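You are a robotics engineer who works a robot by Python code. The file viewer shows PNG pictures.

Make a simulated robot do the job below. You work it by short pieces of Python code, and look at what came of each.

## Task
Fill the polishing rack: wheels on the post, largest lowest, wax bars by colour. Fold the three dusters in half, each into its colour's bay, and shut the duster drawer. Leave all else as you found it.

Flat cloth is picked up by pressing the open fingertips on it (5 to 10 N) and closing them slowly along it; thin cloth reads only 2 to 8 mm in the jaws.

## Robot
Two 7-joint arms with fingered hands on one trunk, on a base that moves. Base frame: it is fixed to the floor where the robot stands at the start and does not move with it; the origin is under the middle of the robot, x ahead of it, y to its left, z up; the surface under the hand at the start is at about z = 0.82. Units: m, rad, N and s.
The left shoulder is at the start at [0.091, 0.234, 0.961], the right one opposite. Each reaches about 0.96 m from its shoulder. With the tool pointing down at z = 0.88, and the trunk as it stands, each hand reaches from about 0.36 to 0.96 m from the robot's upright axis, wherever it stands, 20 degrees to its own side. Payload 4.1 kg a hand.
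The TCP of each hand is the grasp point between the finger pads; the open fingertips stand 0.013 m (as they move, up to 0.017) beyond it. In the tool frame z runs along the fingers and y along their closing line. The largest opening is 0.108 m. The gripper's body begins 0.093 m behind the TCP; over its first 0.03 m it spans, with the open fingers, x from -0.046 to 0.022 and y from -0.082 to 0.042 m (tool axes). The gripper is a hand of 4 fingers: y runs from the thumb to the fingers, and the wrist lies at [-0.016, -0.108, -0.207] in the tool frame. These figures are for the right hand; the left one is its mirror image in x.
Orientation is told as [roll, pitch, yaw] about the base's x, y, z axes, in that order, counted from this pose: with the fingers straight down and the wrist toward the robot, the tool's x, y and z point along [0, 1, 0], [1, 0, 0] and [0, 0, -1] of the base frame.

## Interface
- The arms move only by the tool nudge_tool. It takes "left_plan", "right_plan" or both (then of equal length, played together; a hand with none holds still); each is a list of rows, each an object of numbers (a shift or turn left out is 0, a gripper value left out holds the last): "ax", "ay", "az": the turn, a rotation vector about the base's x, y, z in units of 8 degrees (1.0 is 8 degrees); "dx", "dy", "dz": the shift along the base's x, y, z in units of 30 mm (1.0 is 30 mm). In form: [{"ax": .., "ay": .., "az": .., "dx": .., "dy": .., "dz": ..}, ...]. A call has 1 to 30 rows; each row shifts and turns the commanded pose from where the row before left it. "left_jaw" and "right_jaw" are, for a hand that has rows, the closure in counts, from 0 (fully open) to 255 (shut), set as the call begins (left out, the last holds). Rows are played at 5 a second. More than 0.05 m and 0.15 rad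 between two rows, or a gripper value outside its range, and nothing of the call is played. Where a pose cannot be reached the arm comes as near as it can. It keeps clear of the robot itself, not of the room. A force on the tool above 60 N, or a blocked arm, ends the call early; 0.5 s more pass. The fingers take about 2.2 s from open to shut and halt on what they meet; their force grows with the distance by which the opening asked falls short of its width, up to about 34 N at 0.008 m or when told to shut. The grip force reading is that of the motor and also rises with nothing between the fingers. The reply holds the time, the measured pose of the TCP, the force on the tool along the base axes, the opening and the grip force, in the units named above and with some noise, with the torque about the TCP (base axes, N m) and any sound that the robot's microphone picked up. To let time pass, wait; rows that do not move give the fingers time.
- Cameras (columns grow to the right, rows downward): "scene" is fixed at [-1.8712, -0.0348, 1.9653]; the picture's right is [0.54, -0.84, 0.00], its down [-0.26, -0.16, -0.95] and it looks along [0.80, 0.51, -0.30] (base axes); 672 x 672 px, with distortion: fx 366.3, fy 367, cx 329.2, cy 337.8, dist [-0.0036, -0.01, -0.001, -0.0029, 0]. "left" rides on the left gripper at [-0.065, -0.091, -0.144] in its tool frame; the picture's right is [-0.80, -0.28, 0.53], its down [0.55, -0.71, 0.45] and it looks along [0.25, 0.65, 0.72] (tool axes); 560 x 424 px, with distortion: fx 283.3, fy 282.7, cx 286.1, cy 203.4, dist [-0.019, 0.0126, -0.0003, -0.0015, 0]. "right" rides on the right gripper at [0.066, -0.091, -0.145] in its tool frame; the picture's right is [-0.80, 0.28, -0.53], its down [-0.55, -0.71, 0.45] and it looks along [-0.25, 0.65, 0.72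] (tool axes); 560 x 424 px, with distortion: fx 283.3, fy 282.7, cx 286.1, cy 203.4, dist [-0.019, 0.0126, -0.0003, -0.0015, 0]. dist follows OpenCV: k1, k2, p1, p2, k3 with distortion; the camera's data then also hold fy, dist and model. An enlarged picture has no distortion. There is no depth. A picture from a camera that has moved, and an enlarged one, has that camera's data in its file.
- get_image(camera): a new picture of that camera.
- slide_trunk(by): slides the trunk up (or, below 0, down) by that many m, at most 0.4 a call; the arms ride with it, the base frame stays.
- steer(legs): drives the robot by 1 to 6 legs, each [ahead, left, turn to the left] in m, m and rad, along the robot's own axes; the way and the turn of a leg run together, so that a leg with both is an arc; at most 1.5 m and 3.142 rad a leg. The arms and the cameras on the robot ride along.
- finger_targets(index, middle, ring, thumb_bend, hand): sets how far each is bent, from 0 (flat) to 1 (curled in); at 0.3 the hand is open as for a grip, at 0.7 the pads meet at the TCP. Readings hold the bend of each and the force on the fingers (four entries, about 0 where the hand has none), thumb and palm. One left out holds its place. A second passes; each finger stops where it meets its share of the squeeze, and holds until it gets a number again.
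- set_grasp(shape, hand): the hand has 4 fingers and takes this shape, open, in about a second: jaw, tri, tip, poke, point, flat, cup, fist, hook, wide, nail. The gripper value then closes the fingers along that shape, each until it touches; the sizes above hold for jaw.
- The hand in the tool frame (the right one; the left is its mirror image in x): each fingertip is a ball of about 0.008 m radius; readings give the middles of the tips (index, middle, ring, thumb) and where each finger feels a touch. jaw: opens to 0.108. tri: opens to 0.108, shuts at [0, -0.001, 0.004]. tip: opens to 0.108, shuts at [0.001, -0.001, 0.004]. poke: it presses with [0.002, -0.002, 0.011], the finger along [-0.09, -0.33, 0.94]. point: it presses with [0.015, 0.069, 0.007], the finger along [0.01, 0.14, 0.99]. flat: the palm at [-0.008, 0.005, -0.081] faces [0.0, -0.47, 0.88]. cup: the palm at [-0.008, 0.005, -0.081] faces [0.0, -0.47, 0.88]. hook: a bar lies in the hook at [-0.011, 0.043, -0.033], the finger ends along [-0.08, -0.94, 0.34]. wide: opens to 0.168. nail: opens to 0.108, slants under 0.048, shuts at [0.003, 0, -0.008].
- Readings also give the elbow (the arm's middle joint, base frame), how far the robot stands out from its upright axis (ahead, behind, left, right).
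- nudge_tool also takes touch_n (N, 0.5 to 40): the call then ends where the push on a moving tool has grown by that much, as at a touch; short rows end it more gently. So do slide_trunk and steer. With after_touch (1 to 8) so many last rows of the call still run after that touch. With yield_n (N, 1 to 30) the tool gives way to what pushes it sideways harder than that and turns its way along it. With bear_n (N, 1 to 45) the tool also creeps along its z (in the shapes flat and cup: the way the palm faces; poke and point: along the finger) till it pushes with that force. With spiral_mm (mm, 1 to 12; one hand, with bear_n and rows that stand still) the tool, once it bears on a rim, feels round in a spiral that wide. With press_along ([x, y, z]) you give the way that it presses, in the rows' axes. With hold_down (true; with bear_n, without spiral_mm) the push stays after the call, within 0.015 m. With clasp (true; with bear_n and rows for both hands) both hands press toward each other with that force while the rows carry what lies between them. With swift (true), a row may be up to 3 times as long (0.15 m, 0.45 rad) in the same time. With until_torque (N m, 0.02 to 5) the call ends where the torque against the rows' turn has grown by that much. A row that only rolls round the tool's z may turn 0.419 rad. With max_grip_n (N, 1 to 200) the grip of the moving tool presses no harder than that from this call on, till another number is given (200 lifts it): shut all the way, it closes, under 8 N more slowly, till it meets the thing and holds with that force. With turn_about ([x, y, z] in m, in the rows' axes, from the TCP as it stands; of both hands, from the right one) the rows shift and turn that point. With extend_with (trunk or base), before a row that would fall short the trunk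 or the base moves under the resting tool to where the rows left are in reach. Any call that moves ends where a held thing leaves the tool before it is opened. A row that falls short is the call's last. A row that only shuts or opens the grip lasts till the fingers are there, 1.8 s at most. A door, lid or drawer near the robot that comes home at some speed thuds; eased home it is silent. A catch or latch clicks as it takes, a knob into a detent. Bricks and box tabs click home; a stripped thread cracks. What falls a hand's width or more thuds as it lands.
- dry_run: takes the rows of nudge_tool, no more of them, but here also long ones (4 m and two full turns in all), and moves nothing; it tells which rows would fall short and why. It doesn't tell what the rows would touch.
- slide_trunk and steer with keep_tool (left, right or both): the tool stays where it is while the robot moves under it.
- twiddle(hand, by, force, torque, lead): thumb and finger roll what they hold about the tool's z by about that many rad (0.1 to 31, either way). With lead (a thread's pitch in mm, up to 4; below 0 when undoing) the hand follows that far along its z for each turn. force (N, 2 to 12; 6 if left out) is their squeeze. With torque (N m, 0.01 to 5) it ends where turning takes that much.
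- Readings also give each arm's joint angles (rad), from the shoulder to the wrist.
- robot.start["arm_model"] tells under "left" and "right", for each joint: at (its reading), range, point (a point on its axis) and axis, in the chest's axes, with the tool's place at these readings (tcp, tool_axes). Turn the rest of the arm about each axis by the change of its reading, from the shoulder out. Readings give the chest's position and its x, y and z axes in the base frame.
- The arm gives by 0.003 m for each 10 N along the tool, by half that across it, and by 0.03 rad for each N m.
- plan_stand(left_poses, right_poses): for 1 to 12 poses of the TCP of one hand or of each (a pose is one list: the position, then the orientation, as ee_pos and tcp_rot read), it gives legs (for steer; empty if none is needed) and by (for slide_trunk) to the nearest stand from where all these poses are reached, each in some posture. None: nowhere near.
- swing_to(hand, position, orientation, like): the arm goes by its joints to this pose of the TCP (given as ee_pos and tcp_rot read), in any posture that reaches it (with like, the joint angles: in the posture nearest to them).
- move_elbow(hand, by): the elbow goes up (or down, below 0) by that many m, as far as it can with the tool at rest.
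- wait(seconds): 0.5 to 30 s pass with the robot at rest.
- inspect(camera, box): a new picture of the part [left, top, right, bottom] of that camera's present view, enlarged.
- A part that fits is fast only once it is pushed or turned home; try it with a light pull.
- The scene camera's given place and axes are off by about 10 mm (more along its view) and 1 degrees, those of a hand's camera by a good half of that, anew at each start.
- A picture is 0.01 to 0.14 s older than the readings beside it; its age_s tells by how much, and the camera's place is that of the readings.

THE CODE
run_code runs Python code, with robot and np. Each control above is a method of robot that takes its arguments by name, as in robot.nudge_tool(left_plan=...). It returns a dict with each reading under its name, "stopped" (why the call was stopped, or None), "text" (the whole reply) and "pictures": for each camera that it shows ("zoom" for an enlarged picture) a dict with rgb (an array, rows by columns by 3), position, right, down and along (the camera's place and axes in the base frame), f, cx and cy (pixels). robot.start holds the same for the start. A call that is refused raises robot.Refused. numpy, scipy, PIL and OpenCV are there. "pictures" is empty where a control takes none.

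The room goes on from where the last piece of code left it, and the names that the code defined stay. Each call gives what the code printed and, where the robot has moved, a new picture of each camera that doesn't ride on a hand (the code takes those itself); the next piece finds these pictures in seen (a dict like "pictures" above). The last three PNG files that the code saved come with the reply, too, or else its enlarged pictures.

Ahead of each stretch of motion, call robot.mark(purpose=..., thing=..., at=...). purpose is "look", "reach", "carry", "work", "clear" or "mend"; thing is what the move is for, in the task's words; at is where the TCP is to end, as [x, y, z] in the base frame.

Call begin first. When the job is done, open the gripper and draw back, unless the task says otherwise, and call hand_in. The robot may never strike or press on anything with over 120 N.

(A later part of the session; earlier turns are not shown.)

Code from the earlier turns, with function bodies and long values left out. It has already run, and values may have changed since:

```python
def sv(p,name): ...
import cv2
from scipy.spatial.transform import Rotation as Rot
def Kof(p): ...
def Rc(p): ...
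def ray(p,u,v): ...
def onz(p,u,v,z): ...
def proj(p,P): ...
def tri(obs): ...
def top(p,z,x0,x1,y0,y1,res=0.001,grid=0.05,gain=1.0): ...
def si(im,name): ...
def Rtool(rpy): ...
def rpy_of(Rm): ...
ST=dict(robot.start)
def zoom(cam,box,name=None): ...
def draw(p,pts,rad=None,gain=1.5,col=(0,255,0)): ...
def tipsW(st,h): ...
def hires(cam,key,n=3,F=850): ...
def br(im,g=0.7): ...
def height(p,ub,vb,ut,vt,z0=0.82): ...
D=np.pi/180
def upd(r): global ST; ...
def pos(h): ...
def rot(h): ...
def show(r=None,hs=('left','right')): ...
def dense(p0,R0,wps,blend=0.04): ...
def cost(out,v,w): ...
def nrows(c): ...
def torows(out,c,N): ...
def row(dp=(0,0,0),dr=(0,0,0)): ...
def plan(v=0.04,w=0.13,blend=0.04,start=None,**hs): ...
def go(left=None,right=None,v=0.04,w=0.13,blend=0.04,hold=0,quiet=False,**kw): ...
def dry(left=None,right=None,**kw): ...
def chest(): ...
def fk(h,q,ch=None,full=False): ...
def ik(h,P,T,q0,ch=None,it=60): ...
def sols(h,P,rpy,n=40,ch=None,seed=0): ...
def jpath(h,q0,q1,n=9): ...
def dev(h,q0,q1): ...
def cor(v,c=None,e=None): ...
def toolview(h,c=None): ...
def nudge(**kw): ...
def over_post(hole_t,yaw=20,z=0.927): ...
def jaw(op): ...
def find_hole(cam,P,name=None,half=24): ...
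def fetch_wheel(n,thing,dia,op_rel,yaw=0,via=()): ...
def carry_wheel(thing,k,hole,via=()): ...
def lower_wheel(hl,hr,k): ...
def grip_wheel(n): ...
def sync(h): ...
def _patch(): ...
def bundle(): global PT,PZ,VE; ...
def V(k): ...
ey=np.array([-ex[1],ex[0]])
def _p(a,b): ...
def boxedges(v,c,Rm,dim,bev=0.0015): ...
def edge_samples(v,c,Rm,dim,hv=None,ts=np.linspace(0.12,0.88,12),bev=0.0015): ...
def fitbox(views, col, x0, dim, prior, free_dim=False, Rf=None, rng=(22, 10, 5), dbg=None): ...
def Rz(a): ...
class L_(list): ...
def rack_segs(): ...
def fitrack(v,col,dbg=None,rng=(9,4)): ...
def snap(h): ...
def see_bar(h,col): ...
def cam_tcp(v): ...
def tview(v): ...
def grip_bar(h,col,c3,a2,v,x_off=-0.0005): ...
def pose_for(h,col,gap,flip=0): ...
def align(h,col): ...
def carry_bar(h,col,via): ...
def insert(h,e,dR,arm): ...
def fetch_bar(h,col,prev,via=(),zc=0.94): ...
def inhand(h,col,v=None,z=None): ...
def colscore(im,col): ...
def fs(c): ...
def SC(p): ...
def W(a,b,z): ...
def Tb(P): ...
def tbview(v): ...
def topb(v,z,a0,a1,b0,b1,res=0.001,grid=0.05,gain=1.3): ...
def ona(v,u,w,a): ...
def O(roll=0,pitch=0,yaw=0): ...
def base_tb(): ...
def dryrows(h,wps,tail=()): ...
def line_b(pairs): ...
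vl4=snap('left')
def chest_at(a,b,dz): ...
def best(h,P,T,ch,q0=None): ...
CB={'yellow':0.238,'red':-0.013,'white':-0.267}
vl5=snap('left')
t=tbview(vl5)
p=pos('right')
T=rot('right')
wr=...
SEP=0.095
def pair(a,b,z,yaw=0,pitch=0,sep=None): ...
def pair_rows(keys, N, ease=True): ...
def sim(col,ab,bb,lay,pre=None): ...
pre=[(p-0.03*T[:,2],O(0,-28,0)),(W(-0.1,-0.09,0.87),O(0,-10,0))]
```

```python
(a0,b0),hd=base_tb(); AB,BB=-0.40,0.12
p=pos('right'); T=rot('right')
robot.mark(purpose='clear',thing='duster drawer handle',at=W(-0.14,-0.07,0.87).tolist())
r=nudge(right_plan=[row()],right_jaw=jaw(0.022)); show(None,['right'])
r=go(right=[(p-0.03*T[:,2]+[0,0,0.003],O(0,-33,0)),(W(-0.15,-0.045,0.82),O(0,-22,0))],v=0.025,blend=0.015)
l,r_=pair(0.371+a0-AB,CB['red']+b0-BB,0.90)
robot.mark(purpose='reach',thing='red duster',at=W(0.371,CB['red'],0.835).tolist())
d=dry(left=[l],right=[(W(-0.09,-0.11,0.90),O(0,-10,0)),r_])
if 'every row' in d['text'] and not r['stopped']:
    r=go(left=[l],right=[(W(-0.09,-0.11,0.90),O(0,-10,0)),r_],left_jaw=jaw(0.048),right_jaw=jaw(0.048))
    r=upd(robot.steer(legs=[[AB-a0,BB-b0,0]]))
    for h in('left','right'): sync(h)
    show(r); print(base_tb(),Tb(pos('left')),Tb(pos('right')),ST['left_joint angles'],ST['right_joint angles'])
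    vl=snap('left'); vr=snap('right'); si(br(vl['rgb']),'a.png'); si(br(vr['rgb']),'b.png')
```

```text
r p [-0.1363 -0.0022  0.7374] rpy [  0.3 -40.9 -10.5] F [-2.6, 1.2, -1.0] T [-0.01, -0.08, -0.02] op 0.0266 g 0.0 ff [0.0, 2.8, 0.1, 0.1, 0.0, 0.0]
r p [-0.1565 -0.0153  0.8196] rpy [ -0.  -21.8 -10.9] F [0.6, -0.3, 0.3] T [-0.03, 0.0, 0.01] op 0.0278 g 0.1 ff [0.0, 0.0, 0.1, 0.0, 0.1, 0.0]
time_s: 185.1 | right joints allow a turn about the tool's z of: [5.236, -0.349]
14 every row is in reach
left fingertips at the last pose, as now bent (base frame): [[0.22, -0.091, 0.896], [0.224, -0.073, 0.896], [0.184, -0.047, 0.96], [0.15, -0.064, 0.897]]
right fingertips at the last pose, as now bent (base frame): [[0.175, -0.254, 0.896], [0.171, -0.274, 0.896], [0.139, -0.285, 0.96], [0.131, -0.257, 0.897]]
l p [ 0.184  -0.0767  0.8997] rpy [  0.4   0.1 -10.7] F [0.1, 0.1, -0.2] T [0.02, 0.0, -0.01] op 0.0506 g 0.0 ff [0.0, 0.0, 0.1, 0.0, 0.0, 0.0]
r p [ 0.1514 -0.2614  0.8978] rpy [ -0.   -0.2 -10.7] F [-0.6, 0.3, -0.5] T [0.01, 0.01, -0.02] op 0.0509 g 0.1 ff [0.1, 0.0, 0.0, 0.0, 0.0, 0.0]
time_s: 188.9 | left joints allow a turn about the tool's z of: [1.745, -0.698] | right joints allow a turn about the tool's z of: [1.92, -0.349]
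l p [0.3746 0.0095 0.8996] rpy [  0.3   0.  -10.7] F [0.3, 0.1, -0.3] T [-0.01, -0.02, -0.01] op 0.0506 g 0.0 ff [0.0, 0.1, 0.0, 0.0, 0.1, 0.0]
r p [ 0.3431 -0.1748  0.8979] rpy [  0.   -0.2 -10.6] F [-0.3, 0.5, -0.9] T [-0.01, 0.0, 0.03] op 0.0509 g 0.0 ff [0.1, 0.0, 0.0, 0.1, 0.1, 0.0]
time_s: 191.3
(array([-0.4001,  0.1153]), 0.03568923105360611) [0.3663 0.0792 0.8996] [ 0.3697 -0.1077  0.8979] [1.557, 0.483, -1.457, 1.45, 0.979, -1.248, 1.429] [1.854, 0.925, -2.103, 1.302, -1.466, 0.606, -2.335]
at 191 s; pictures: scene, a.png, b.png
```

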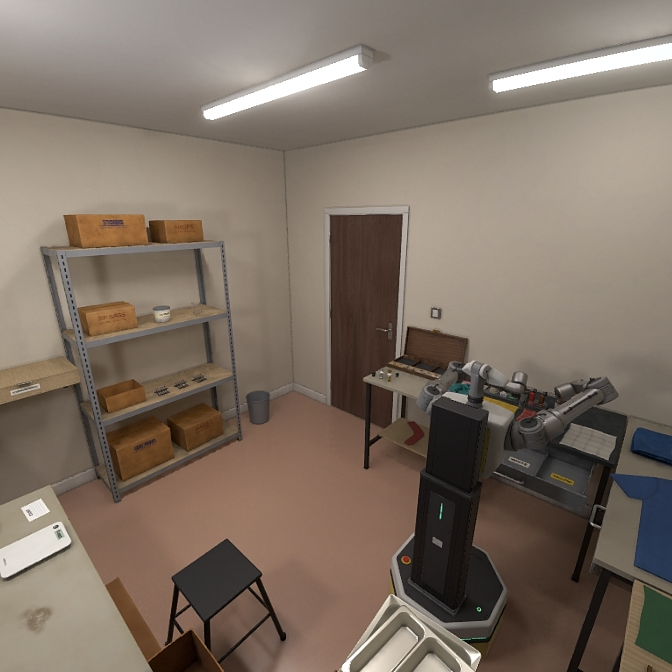

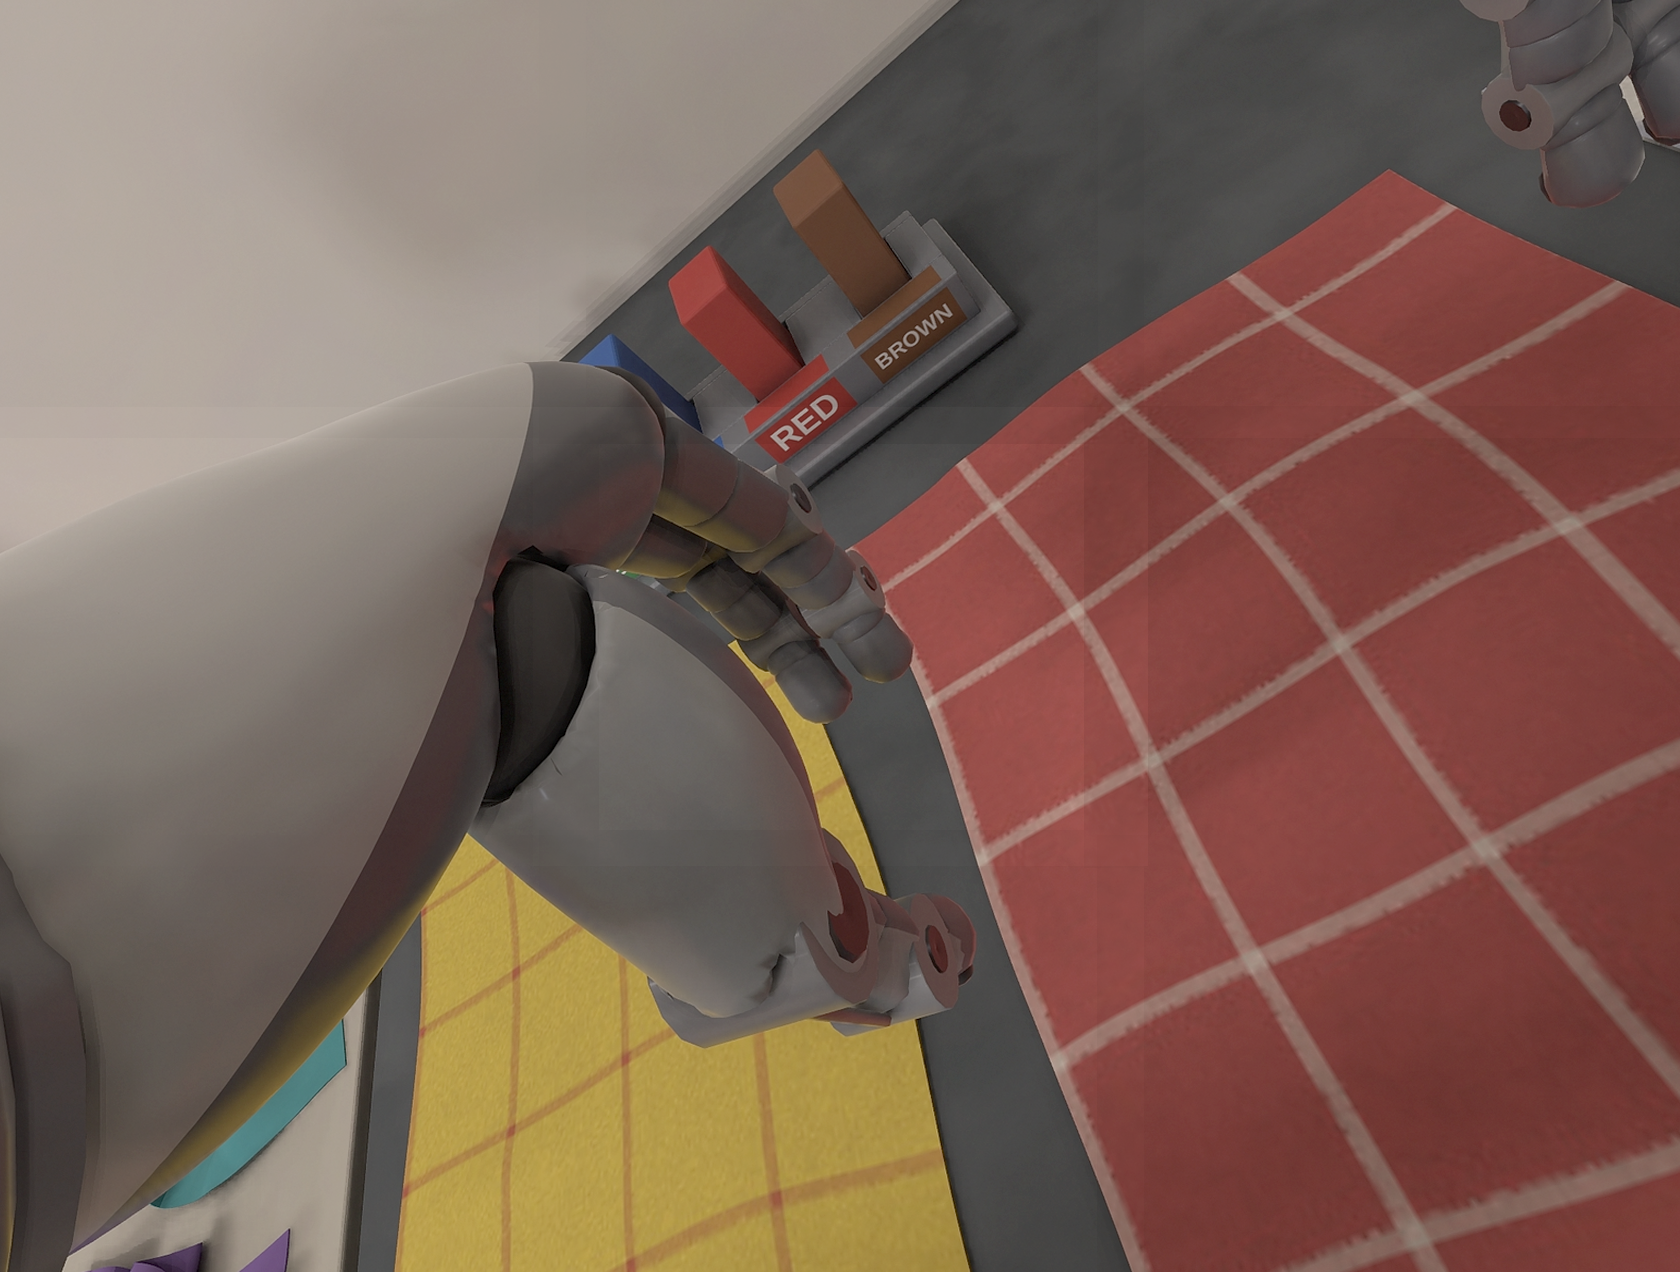

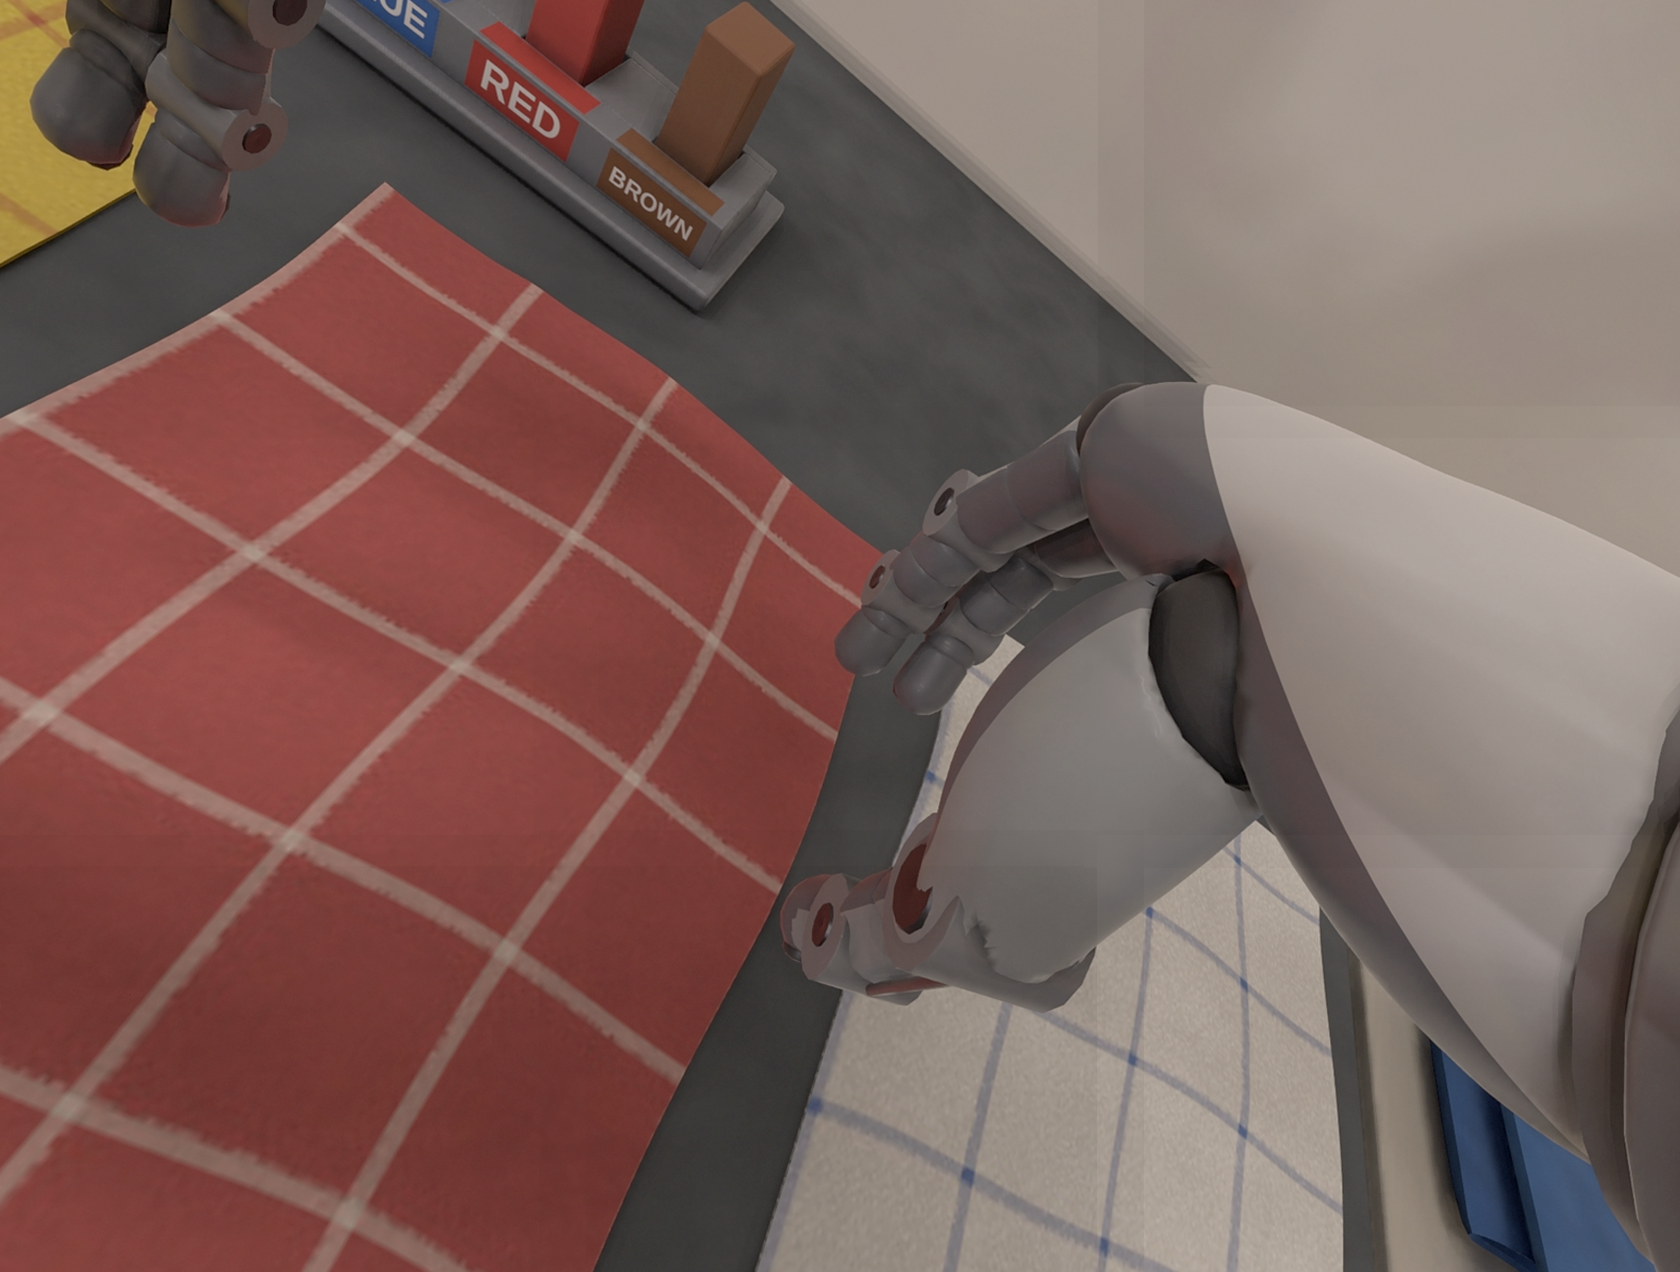

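```python
tl,tr=tbview(vl),tbview(vr)
for n,a,b in [('far-left',(849,549),(386,183)),('s1',(997,506),(498,333)),('s1b',(1126,406),(642,424)),('s1c',(1283,315),(763,528)),('mid a',(1153,762),(253,552)),('mid b',(1340,643),(459,666)),('mid c',(1568,525),(635,778)),('mid left edge',(982,862),(20,418)),('s4 a',(1256,962),(40,713)),('s4 b',(1486,850),(292,842))]:
    print(n,tri([(tl,*a),(tr,*b)]))
print('right edge',onz(tr,781,892,0.824),onz(tr,683,1080,0.824),onz(tl,1389,169,0.823),'left edge',onz(tl,982,862,0.823),onz(tl,1056,1067,0.823))
A=topb(vl,0.8235,0.2,0.55,-0.17,0.15,res=0.0005,grid=0.05); B=topb(vr,0.8235,0.2,0.55,-0.17,0.15,res=0.0005,grid=0.05); si(np.hstack([A,B]),'a.png')
```

```text
far-left (array([0.4971, 0.0873, 0.8359]), [0.0001, 0.0001])
s1 (array([0.4767, 0.0339, 0.8308]), [0.0002, 0.0002])
s1b (array([ 0.4786, -0.0182,  0.8326]), [0.0005, 0.0005])
s1c (array([ 0.4786, -0.0721,  0.825 ]), [0.0005, 0.0005])
mid a (array([0.3722, 0.0347, 0.8273]), [0.0002, 0.0002])
mid b (array([ 0.3743, -0.0197,  0.8272]), [0.0001, 0.0001])
mid c (array([ 0.3734, -0.0753,  0.8235]), [0.0003, 0.0003])
mid left edge (array([0.3725, 0.09  , 0.8258]), [0.0001, 0.0001])
s4 a (array([0.3193, 0.0385, 0.828 ]), [0.0, 0.0])
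s4 b (array([ 0.3201, -0.0146,  0.8232]), [0.0001, 0.0001])
right edge [ 0.366  -0.1289  0.824 ] [ 0.3117 -0.1221  0.824 ] [ 0.5052 -0.1264  0.823 ] left edge [0.3735 0.0909 0.823 ] [0.319  0.0937 0.823 ]
at 191 s; pictures: a.png
```

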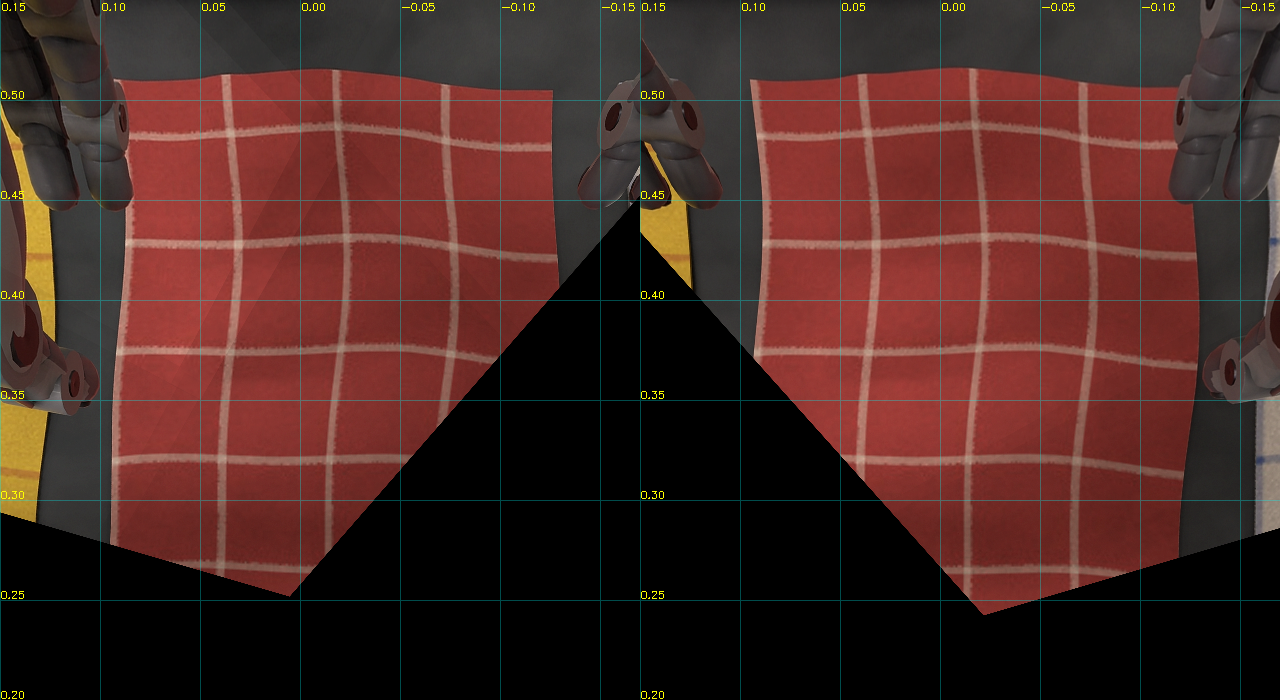

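```python
SEP=0.092
l,r_=pair(0.371,-0.016,0.8375,0,-1)
lh,rh=pair(0.371,-0.016,0.87,0,-1)
d=dry(left=[lh,l],right=[rh,r_])
if 'every row' in d['text']:
    r=go(left=[lh,l],right=[rh,r_],v=0.025)
    el=np.r_[(l[0]-pos('left'))[:2],0]; er=np.r_[(r_[0]-pos('right'))[:2],0]; print(el,er)
    r=nudge(left_plan=[row(el)]+[row()]*3,right_plan=[row(er)]+[row()]*3,bear_n=7); show(r)
    print(Tb(pos('left')),Tb(pos('right')),ST['left_fingertips'],ST['right_fingertips'])
```

```text
4 every row is in reach
left fingertips at the last pose, as now bent (base frame): [[0.41, -0.009, 0.835], [0.413, 0.009, 0.835], [0.375, 0.035, 0.897], [0.347, 0.015, 0.835]]
right fingertips at the last pose, as now bent (base frame): [[0.379, -0.172, 0.834], [0.375, -0.192, 0.834], [0.33, -0.201, 0.898], [0.31, -0.173, 0.834]]
l p [0.3791 0.0059 0.8387] rpy [  0.1  -0.9 -10.7] F [0.7, -0.4, -0.4] T [-0.01, -0.01, 0.0] op 0.0506 g 0.0 ff [0.0, 0.1, 0.1, 0.0, 0.1, 0.0]
r p [ 0.3442 -0.1763  0.836 ] rpy [ -0.   -0.7 -10.6] F [-0.4, 0.3, 0.3] T [-0.03, 0.01, 0.01] op 0.0509 g 0.1 ff [0.1, 0.0, 0.0, 0.0, 0.0, 0.1]
time_s: 192.9 | left joints allow a turn about the tool's z of: [1.571, -0.698] | right joints allow a turn about the tool's z of: [1.92, -0.349]
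[-0.0004 -0.0004  0.    ] [0.0001 0.001  0.    ]
l p [0.3787 0.0052 0.8331] rpy [  0.   -0.9 -10.7] F [0.6, 1.1, 8.4] T [0.09, 0.24, -0.02] op 0.0509 g 0.0 ff [0.0, 0.0, 0.0, 0.1, 0.6, 0.0]
r p [ 0.3432 -0.175   0.8331] rpy [ -0.1  -0.8 -10.5] F [0.7, -1.4, 6.4] T [-0.02, 0.18, 0.06] op 0.051 g 0.2 ff [0.1, 0.0, 0.0, 0.0, 0.1, 0.0]
time_s: 193.8 | left joints allow a turn about the tool's z of: [1.571, -0.698] | right joints allow a turn about the tool's z of: [1.92, -0.175]
[0.3711 0.0757 0.8331] [ 0.3698 -0.1079  0.8331] [[-0.0089, 0.0329, 0.0039], [0.0085, 0.0335, 0.0046], [0.0267, -0.0077, -0.0586], [0.0024, -0.0325, 0.0029]] [[0.0102, 0.0328, 0.0044], [-0.0111, 0.0349, 0.0044], [-0.0272, -0.008, -0.0602], [-0.0021, -0.0332, 0.0032]]
at 194 s; pictures: scene
```

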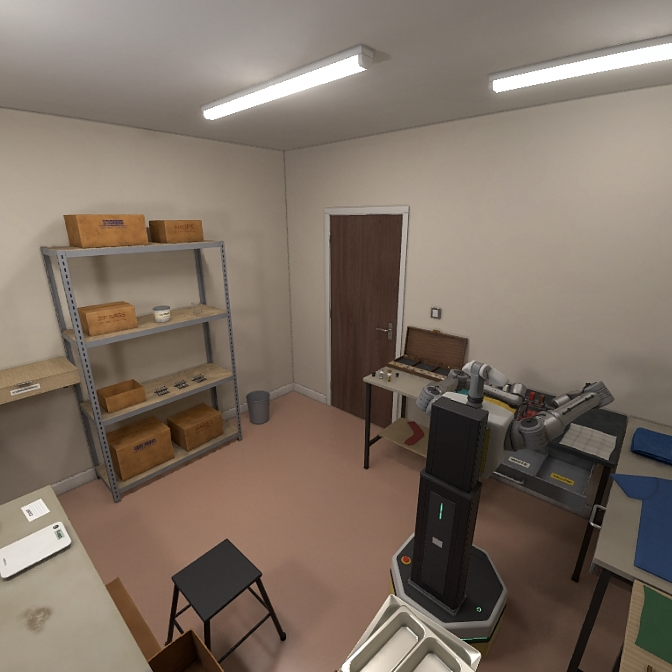

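```python
dr=np.r_[ey,0]*0.8*D
r=nudge(left_plan=[row(dr=dr)]+[row()]*2,right_plan=[row(dr=dr)]+[row()]*2,bear_n=7); show(r)
vl=snap('left'); vr=snap('right'); si(np.hstack([br(vr['rgb'])[100:1200,0:1100],br(vl['rgb'])[100:1200,580:]]),'a.png')
```

```text
l p [0.3792 0.005  0.8328] rpy [  0.1  -0.3 -10.6] F [0.8, 1.0, 6.9] T [-0.04, -0.14, -0.02] op 0.0514 g 0.2 ff [0.0, 0.0, 0.0, 0.0, 0.0, 0.0]
r p [ 0.3448 -0.1755  0.8341] rpy [ -0.   -0.3 -10.8] F [0.3, -0.9, 8.0] T [-0.09, 0.02, 0.03] op 0.0498 g 0.1 ff [0.1, 0.0, 0.0, 0.1, 0.0, 0.0]
time_s: 194.6 | left joints allow a turn about the tool's z of: [1.571, -0.698] | right joints allow a turn about the tool's z of: [1.92, -0.349]
at 195 s; pictures: scene
```

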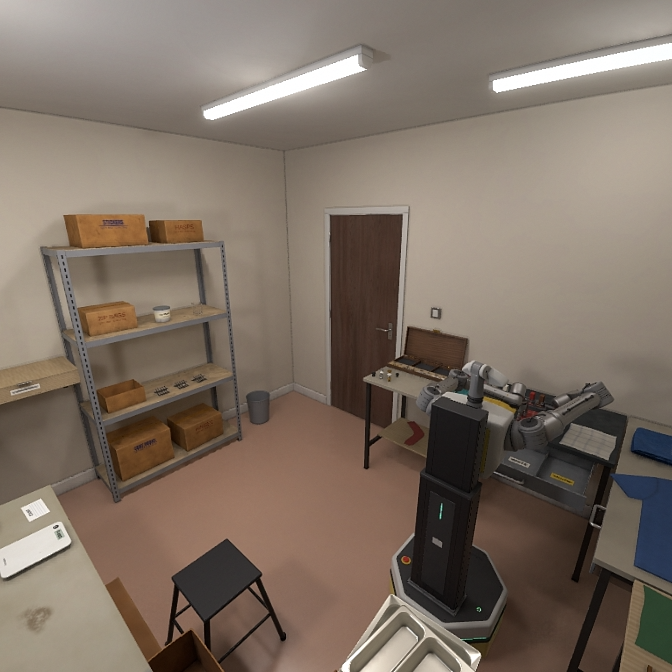

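```python
V0=(vl,vr)
robot.mark(purpose='work',thing='red duster',at=W(0.371,-0.016,0.833).tolist())
r=nudge(left_plan=[row()]*7,right_plan=[row()]*7,bear_n=7,left_jaw=255,right_jaw=255,max_grip_n=200); show(r); print(ST['left_fingertips'],ST['right_fingertips'])
vl=snap('left'); vr=snap('right'); si(br(vl['rgb']),'a.png'); si(br(vr['rgb']),'b.png')
```

```text
l p [0.3788 0.0059 0.8319] rpy [  0.   -0.1 -10.7] F [1.8, -1.8, 2.8] T [-0.06, -0.08, 0.01] op 0.0307 g 33.8 ff [0.0, 0.0, 0.1, 0.0, 0.1, 0.1]
r p [ 0.3452 -0.1749  0.8329] rpy [  0.2  -0.3 -10.9] F [-1.5, 0.2, 8.7] T [0.03, -0.01, 0.01] op 0.0206 g 34.2 ff [0.1, 0.0, 0.0, 0.0, 0.0, 0.0]
time_s: 196.5 | left joints allow a turn about the tool's z of: [1.571, -0.698] | right joints allow a turn about the tool's z of: [1.92, -0.349]
[[-0.0089, 0.0266, 0.0027], [0.0094, 0.0127, 0.0014], [0.0273, -0.0082, -0.0622], [-0.0007, -0.0099, -0.001]] [[0.0025, 0.0085, 0.0021], [-0.0096, 0.0088, -0.0026], [-0.0269, -0.0081, -0.0638], [0.0034, -0.0009, -0.0044]]
at 197 s; pictures: scene, a.png, b.png
```

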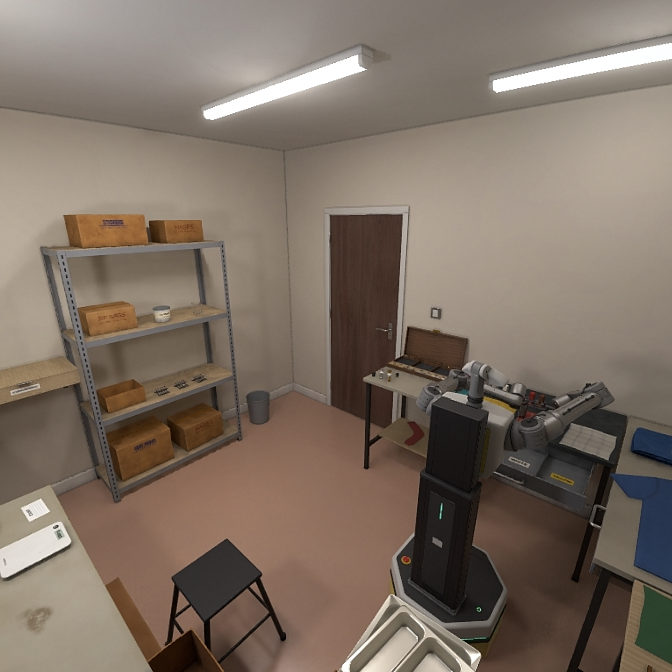

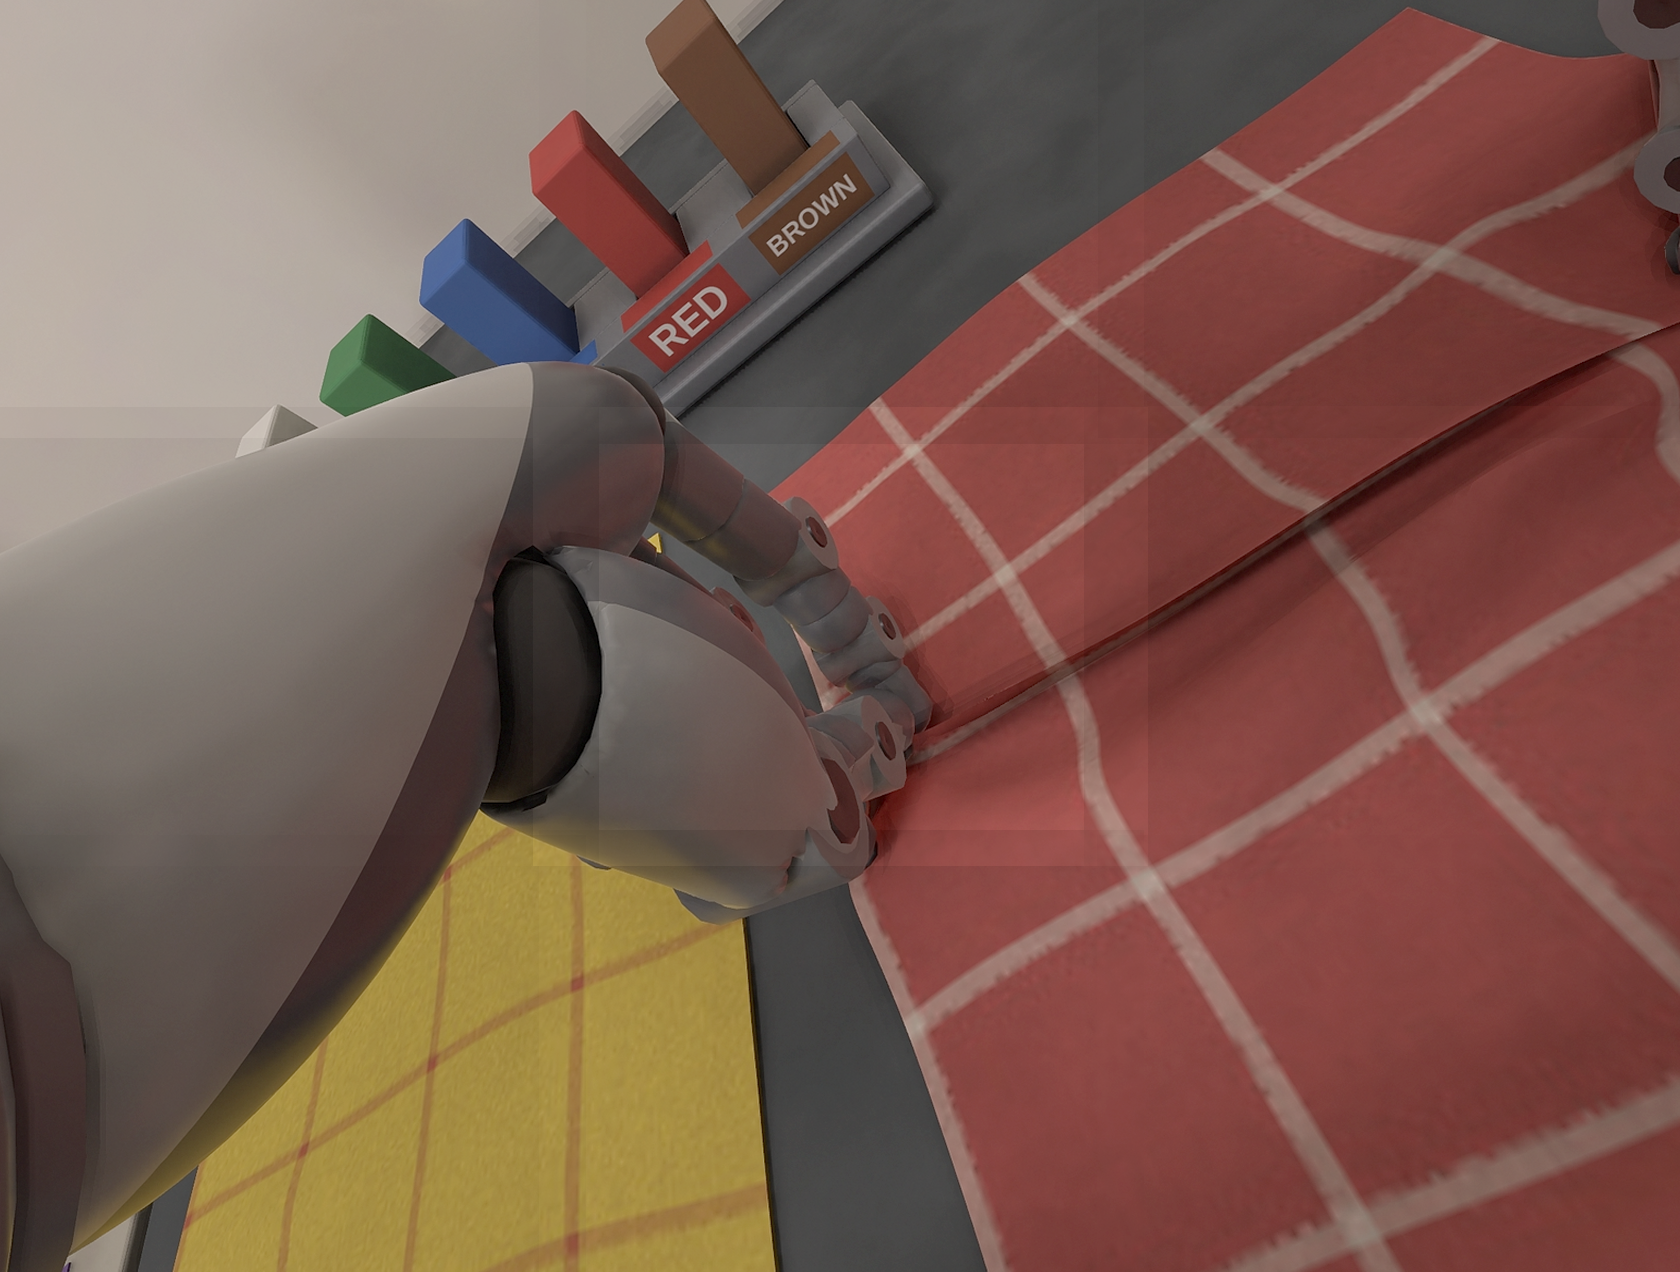

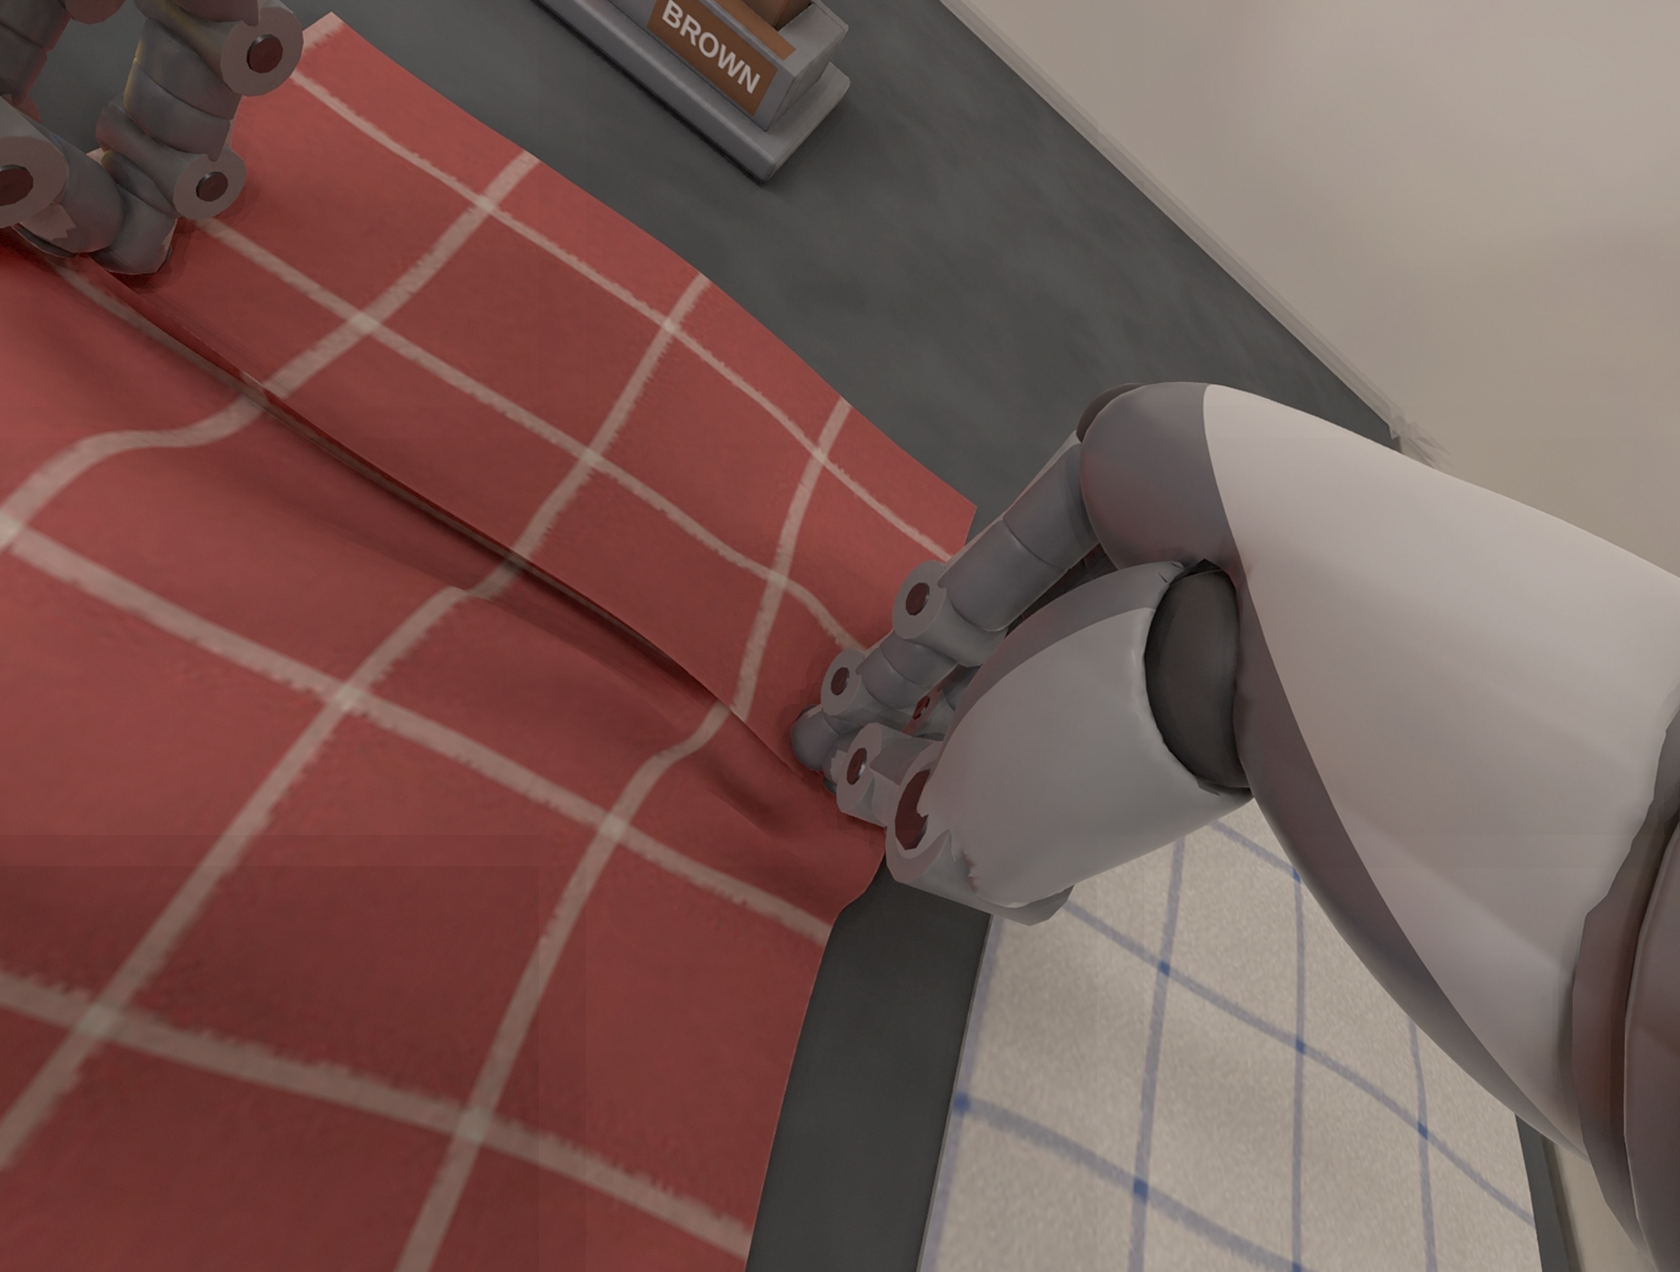

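```python
def zb(cam,box,name,g=0.6):
    p=zoom(cam,box); si(cv2.resize(br(p['rgb'],g),None,fx=1.6,fy=1.6,interpolation=cv2.INTER_CUBIC),name); p['cam']=cam; return cor(p)
zb('right',[0,10,130,130],'a.png'); zb('right',[220,200,340,310],'b.png')
A=topb(V0[0],0.8235,0.2,0.55,-0.17,0.15,res=0.0007,grid=0.05); B=topb(V0[1],0.8235,0.2,0.55,-0.17,0.15,res=0.0007,grid=0.05)
A2=topb(vl,0.8235,0.2,0.55,-0.17,0.15,res=0.0007,grid=0.05); B2=topb(vr,0.8235,0.2,0.55,-0.17,0.15,res=0.0007,grid=0.05)
si(np.vstack([np.hstack([A,B]),np.hstack([A2,B2])]),'c.png'); print(ST['left_bend'],ST['right_bend'])
```

```text
[0.57, 0.68, 0.96, 0.62] [0.71, 0.71, 0.97, 0.63]
at 197 s; pictures: a.png, b.png, c.png
```

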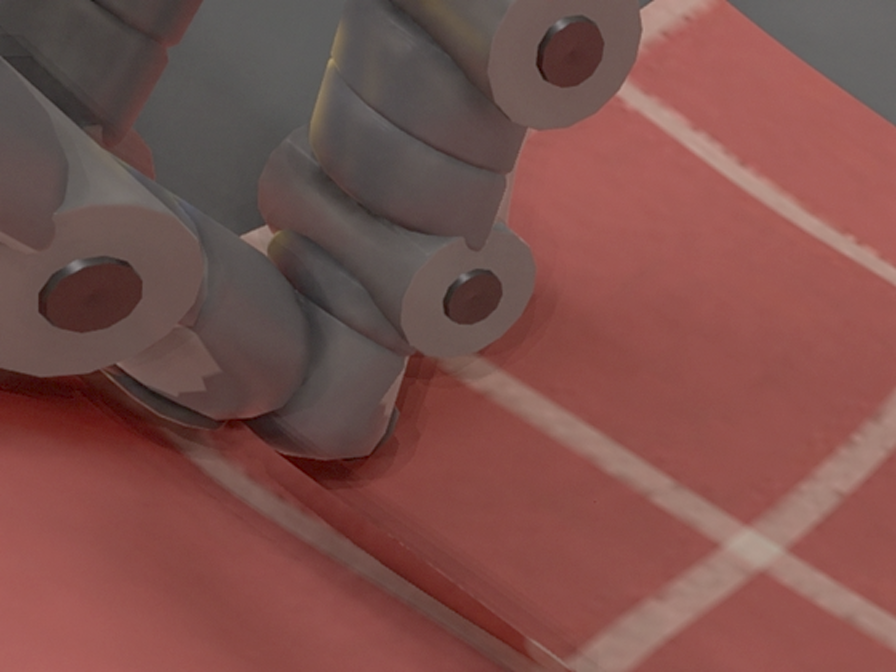

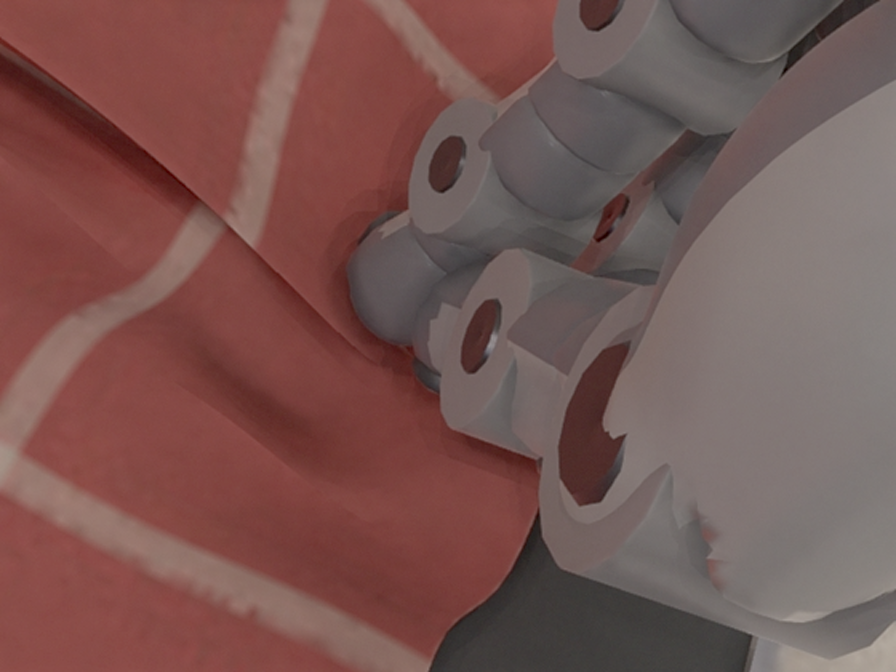

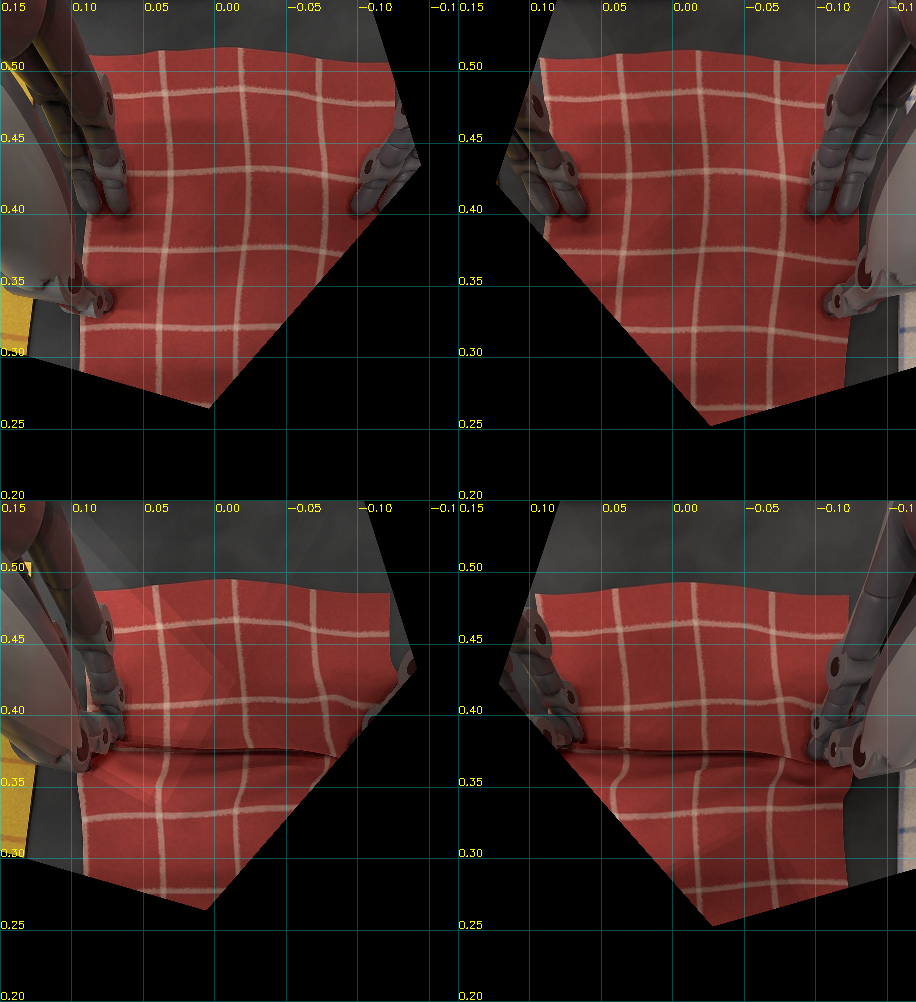

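```python
up=[row([0,0,d]) for d in (0.004,0.008,0.01,0.01,0.008,0.005)]
r=nudge(left_plan=up,right_plan=up); show(r); print(ST['left_fingertips'],ST['right_fingertips'],ST['left_bend'],ST['right_bend'])
vl=snap('left'); vr=snap('right'); si(br(vl['rgb']),'a.png'); si(br(vr['rgb']),'b.png')
```

```text
STOPPED stopped in row 5 (right hand): the held thing left the tool; the commanded pose is now the measured one
l p [0.3778 0.0052 0.8489] rpy [  0.1   0.  -10.7] F [0.4, 0.9, 0.1] T [0.0, 0.02, 0.02] op 0.0 g 34.3 ff [0.0, 0.1, 0.1, 0.0, 0.0, 0.1]
r p [ 0.3447 -0.1749  0.8487] rpy [  0.1  -0.2 -10.9] F [-0.2, -0.3, 0.0] T [0.02, -0.03, 0.02] op 0.0 g 34.2 ff [0.0, 0.0, 0.1, 0.0, 0.0, 0.0]
time_s: 198.7 | left joints allow a turn about the tool's z of: [1.571, -0.698] | right joints allow a turn about the tool's z of: [1.92, -0.349] | stopped in row 5 (right hand): the held thing left the tool; the commanded pose is now the measured one
[[-0.014, 0.0118, 0.0036], [0.0115, -0.0134, -0.0053], [0.0285, -0.0042, -0.0715], [-0.0059, 0.0108, -0.0059]] [[0.0101, 0.0052, 0.005], [-0.0098, -0.005, 0.0007], [-0.0271, -0.006, -0.0647], [0.0017, -0.0034, 0.0027]] [0.66, 0.77, 1.0, 0.81] [0.66, 0.74, 0.98, 0.7]
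at 209 s; pictures: scene, a.png, b.png
```

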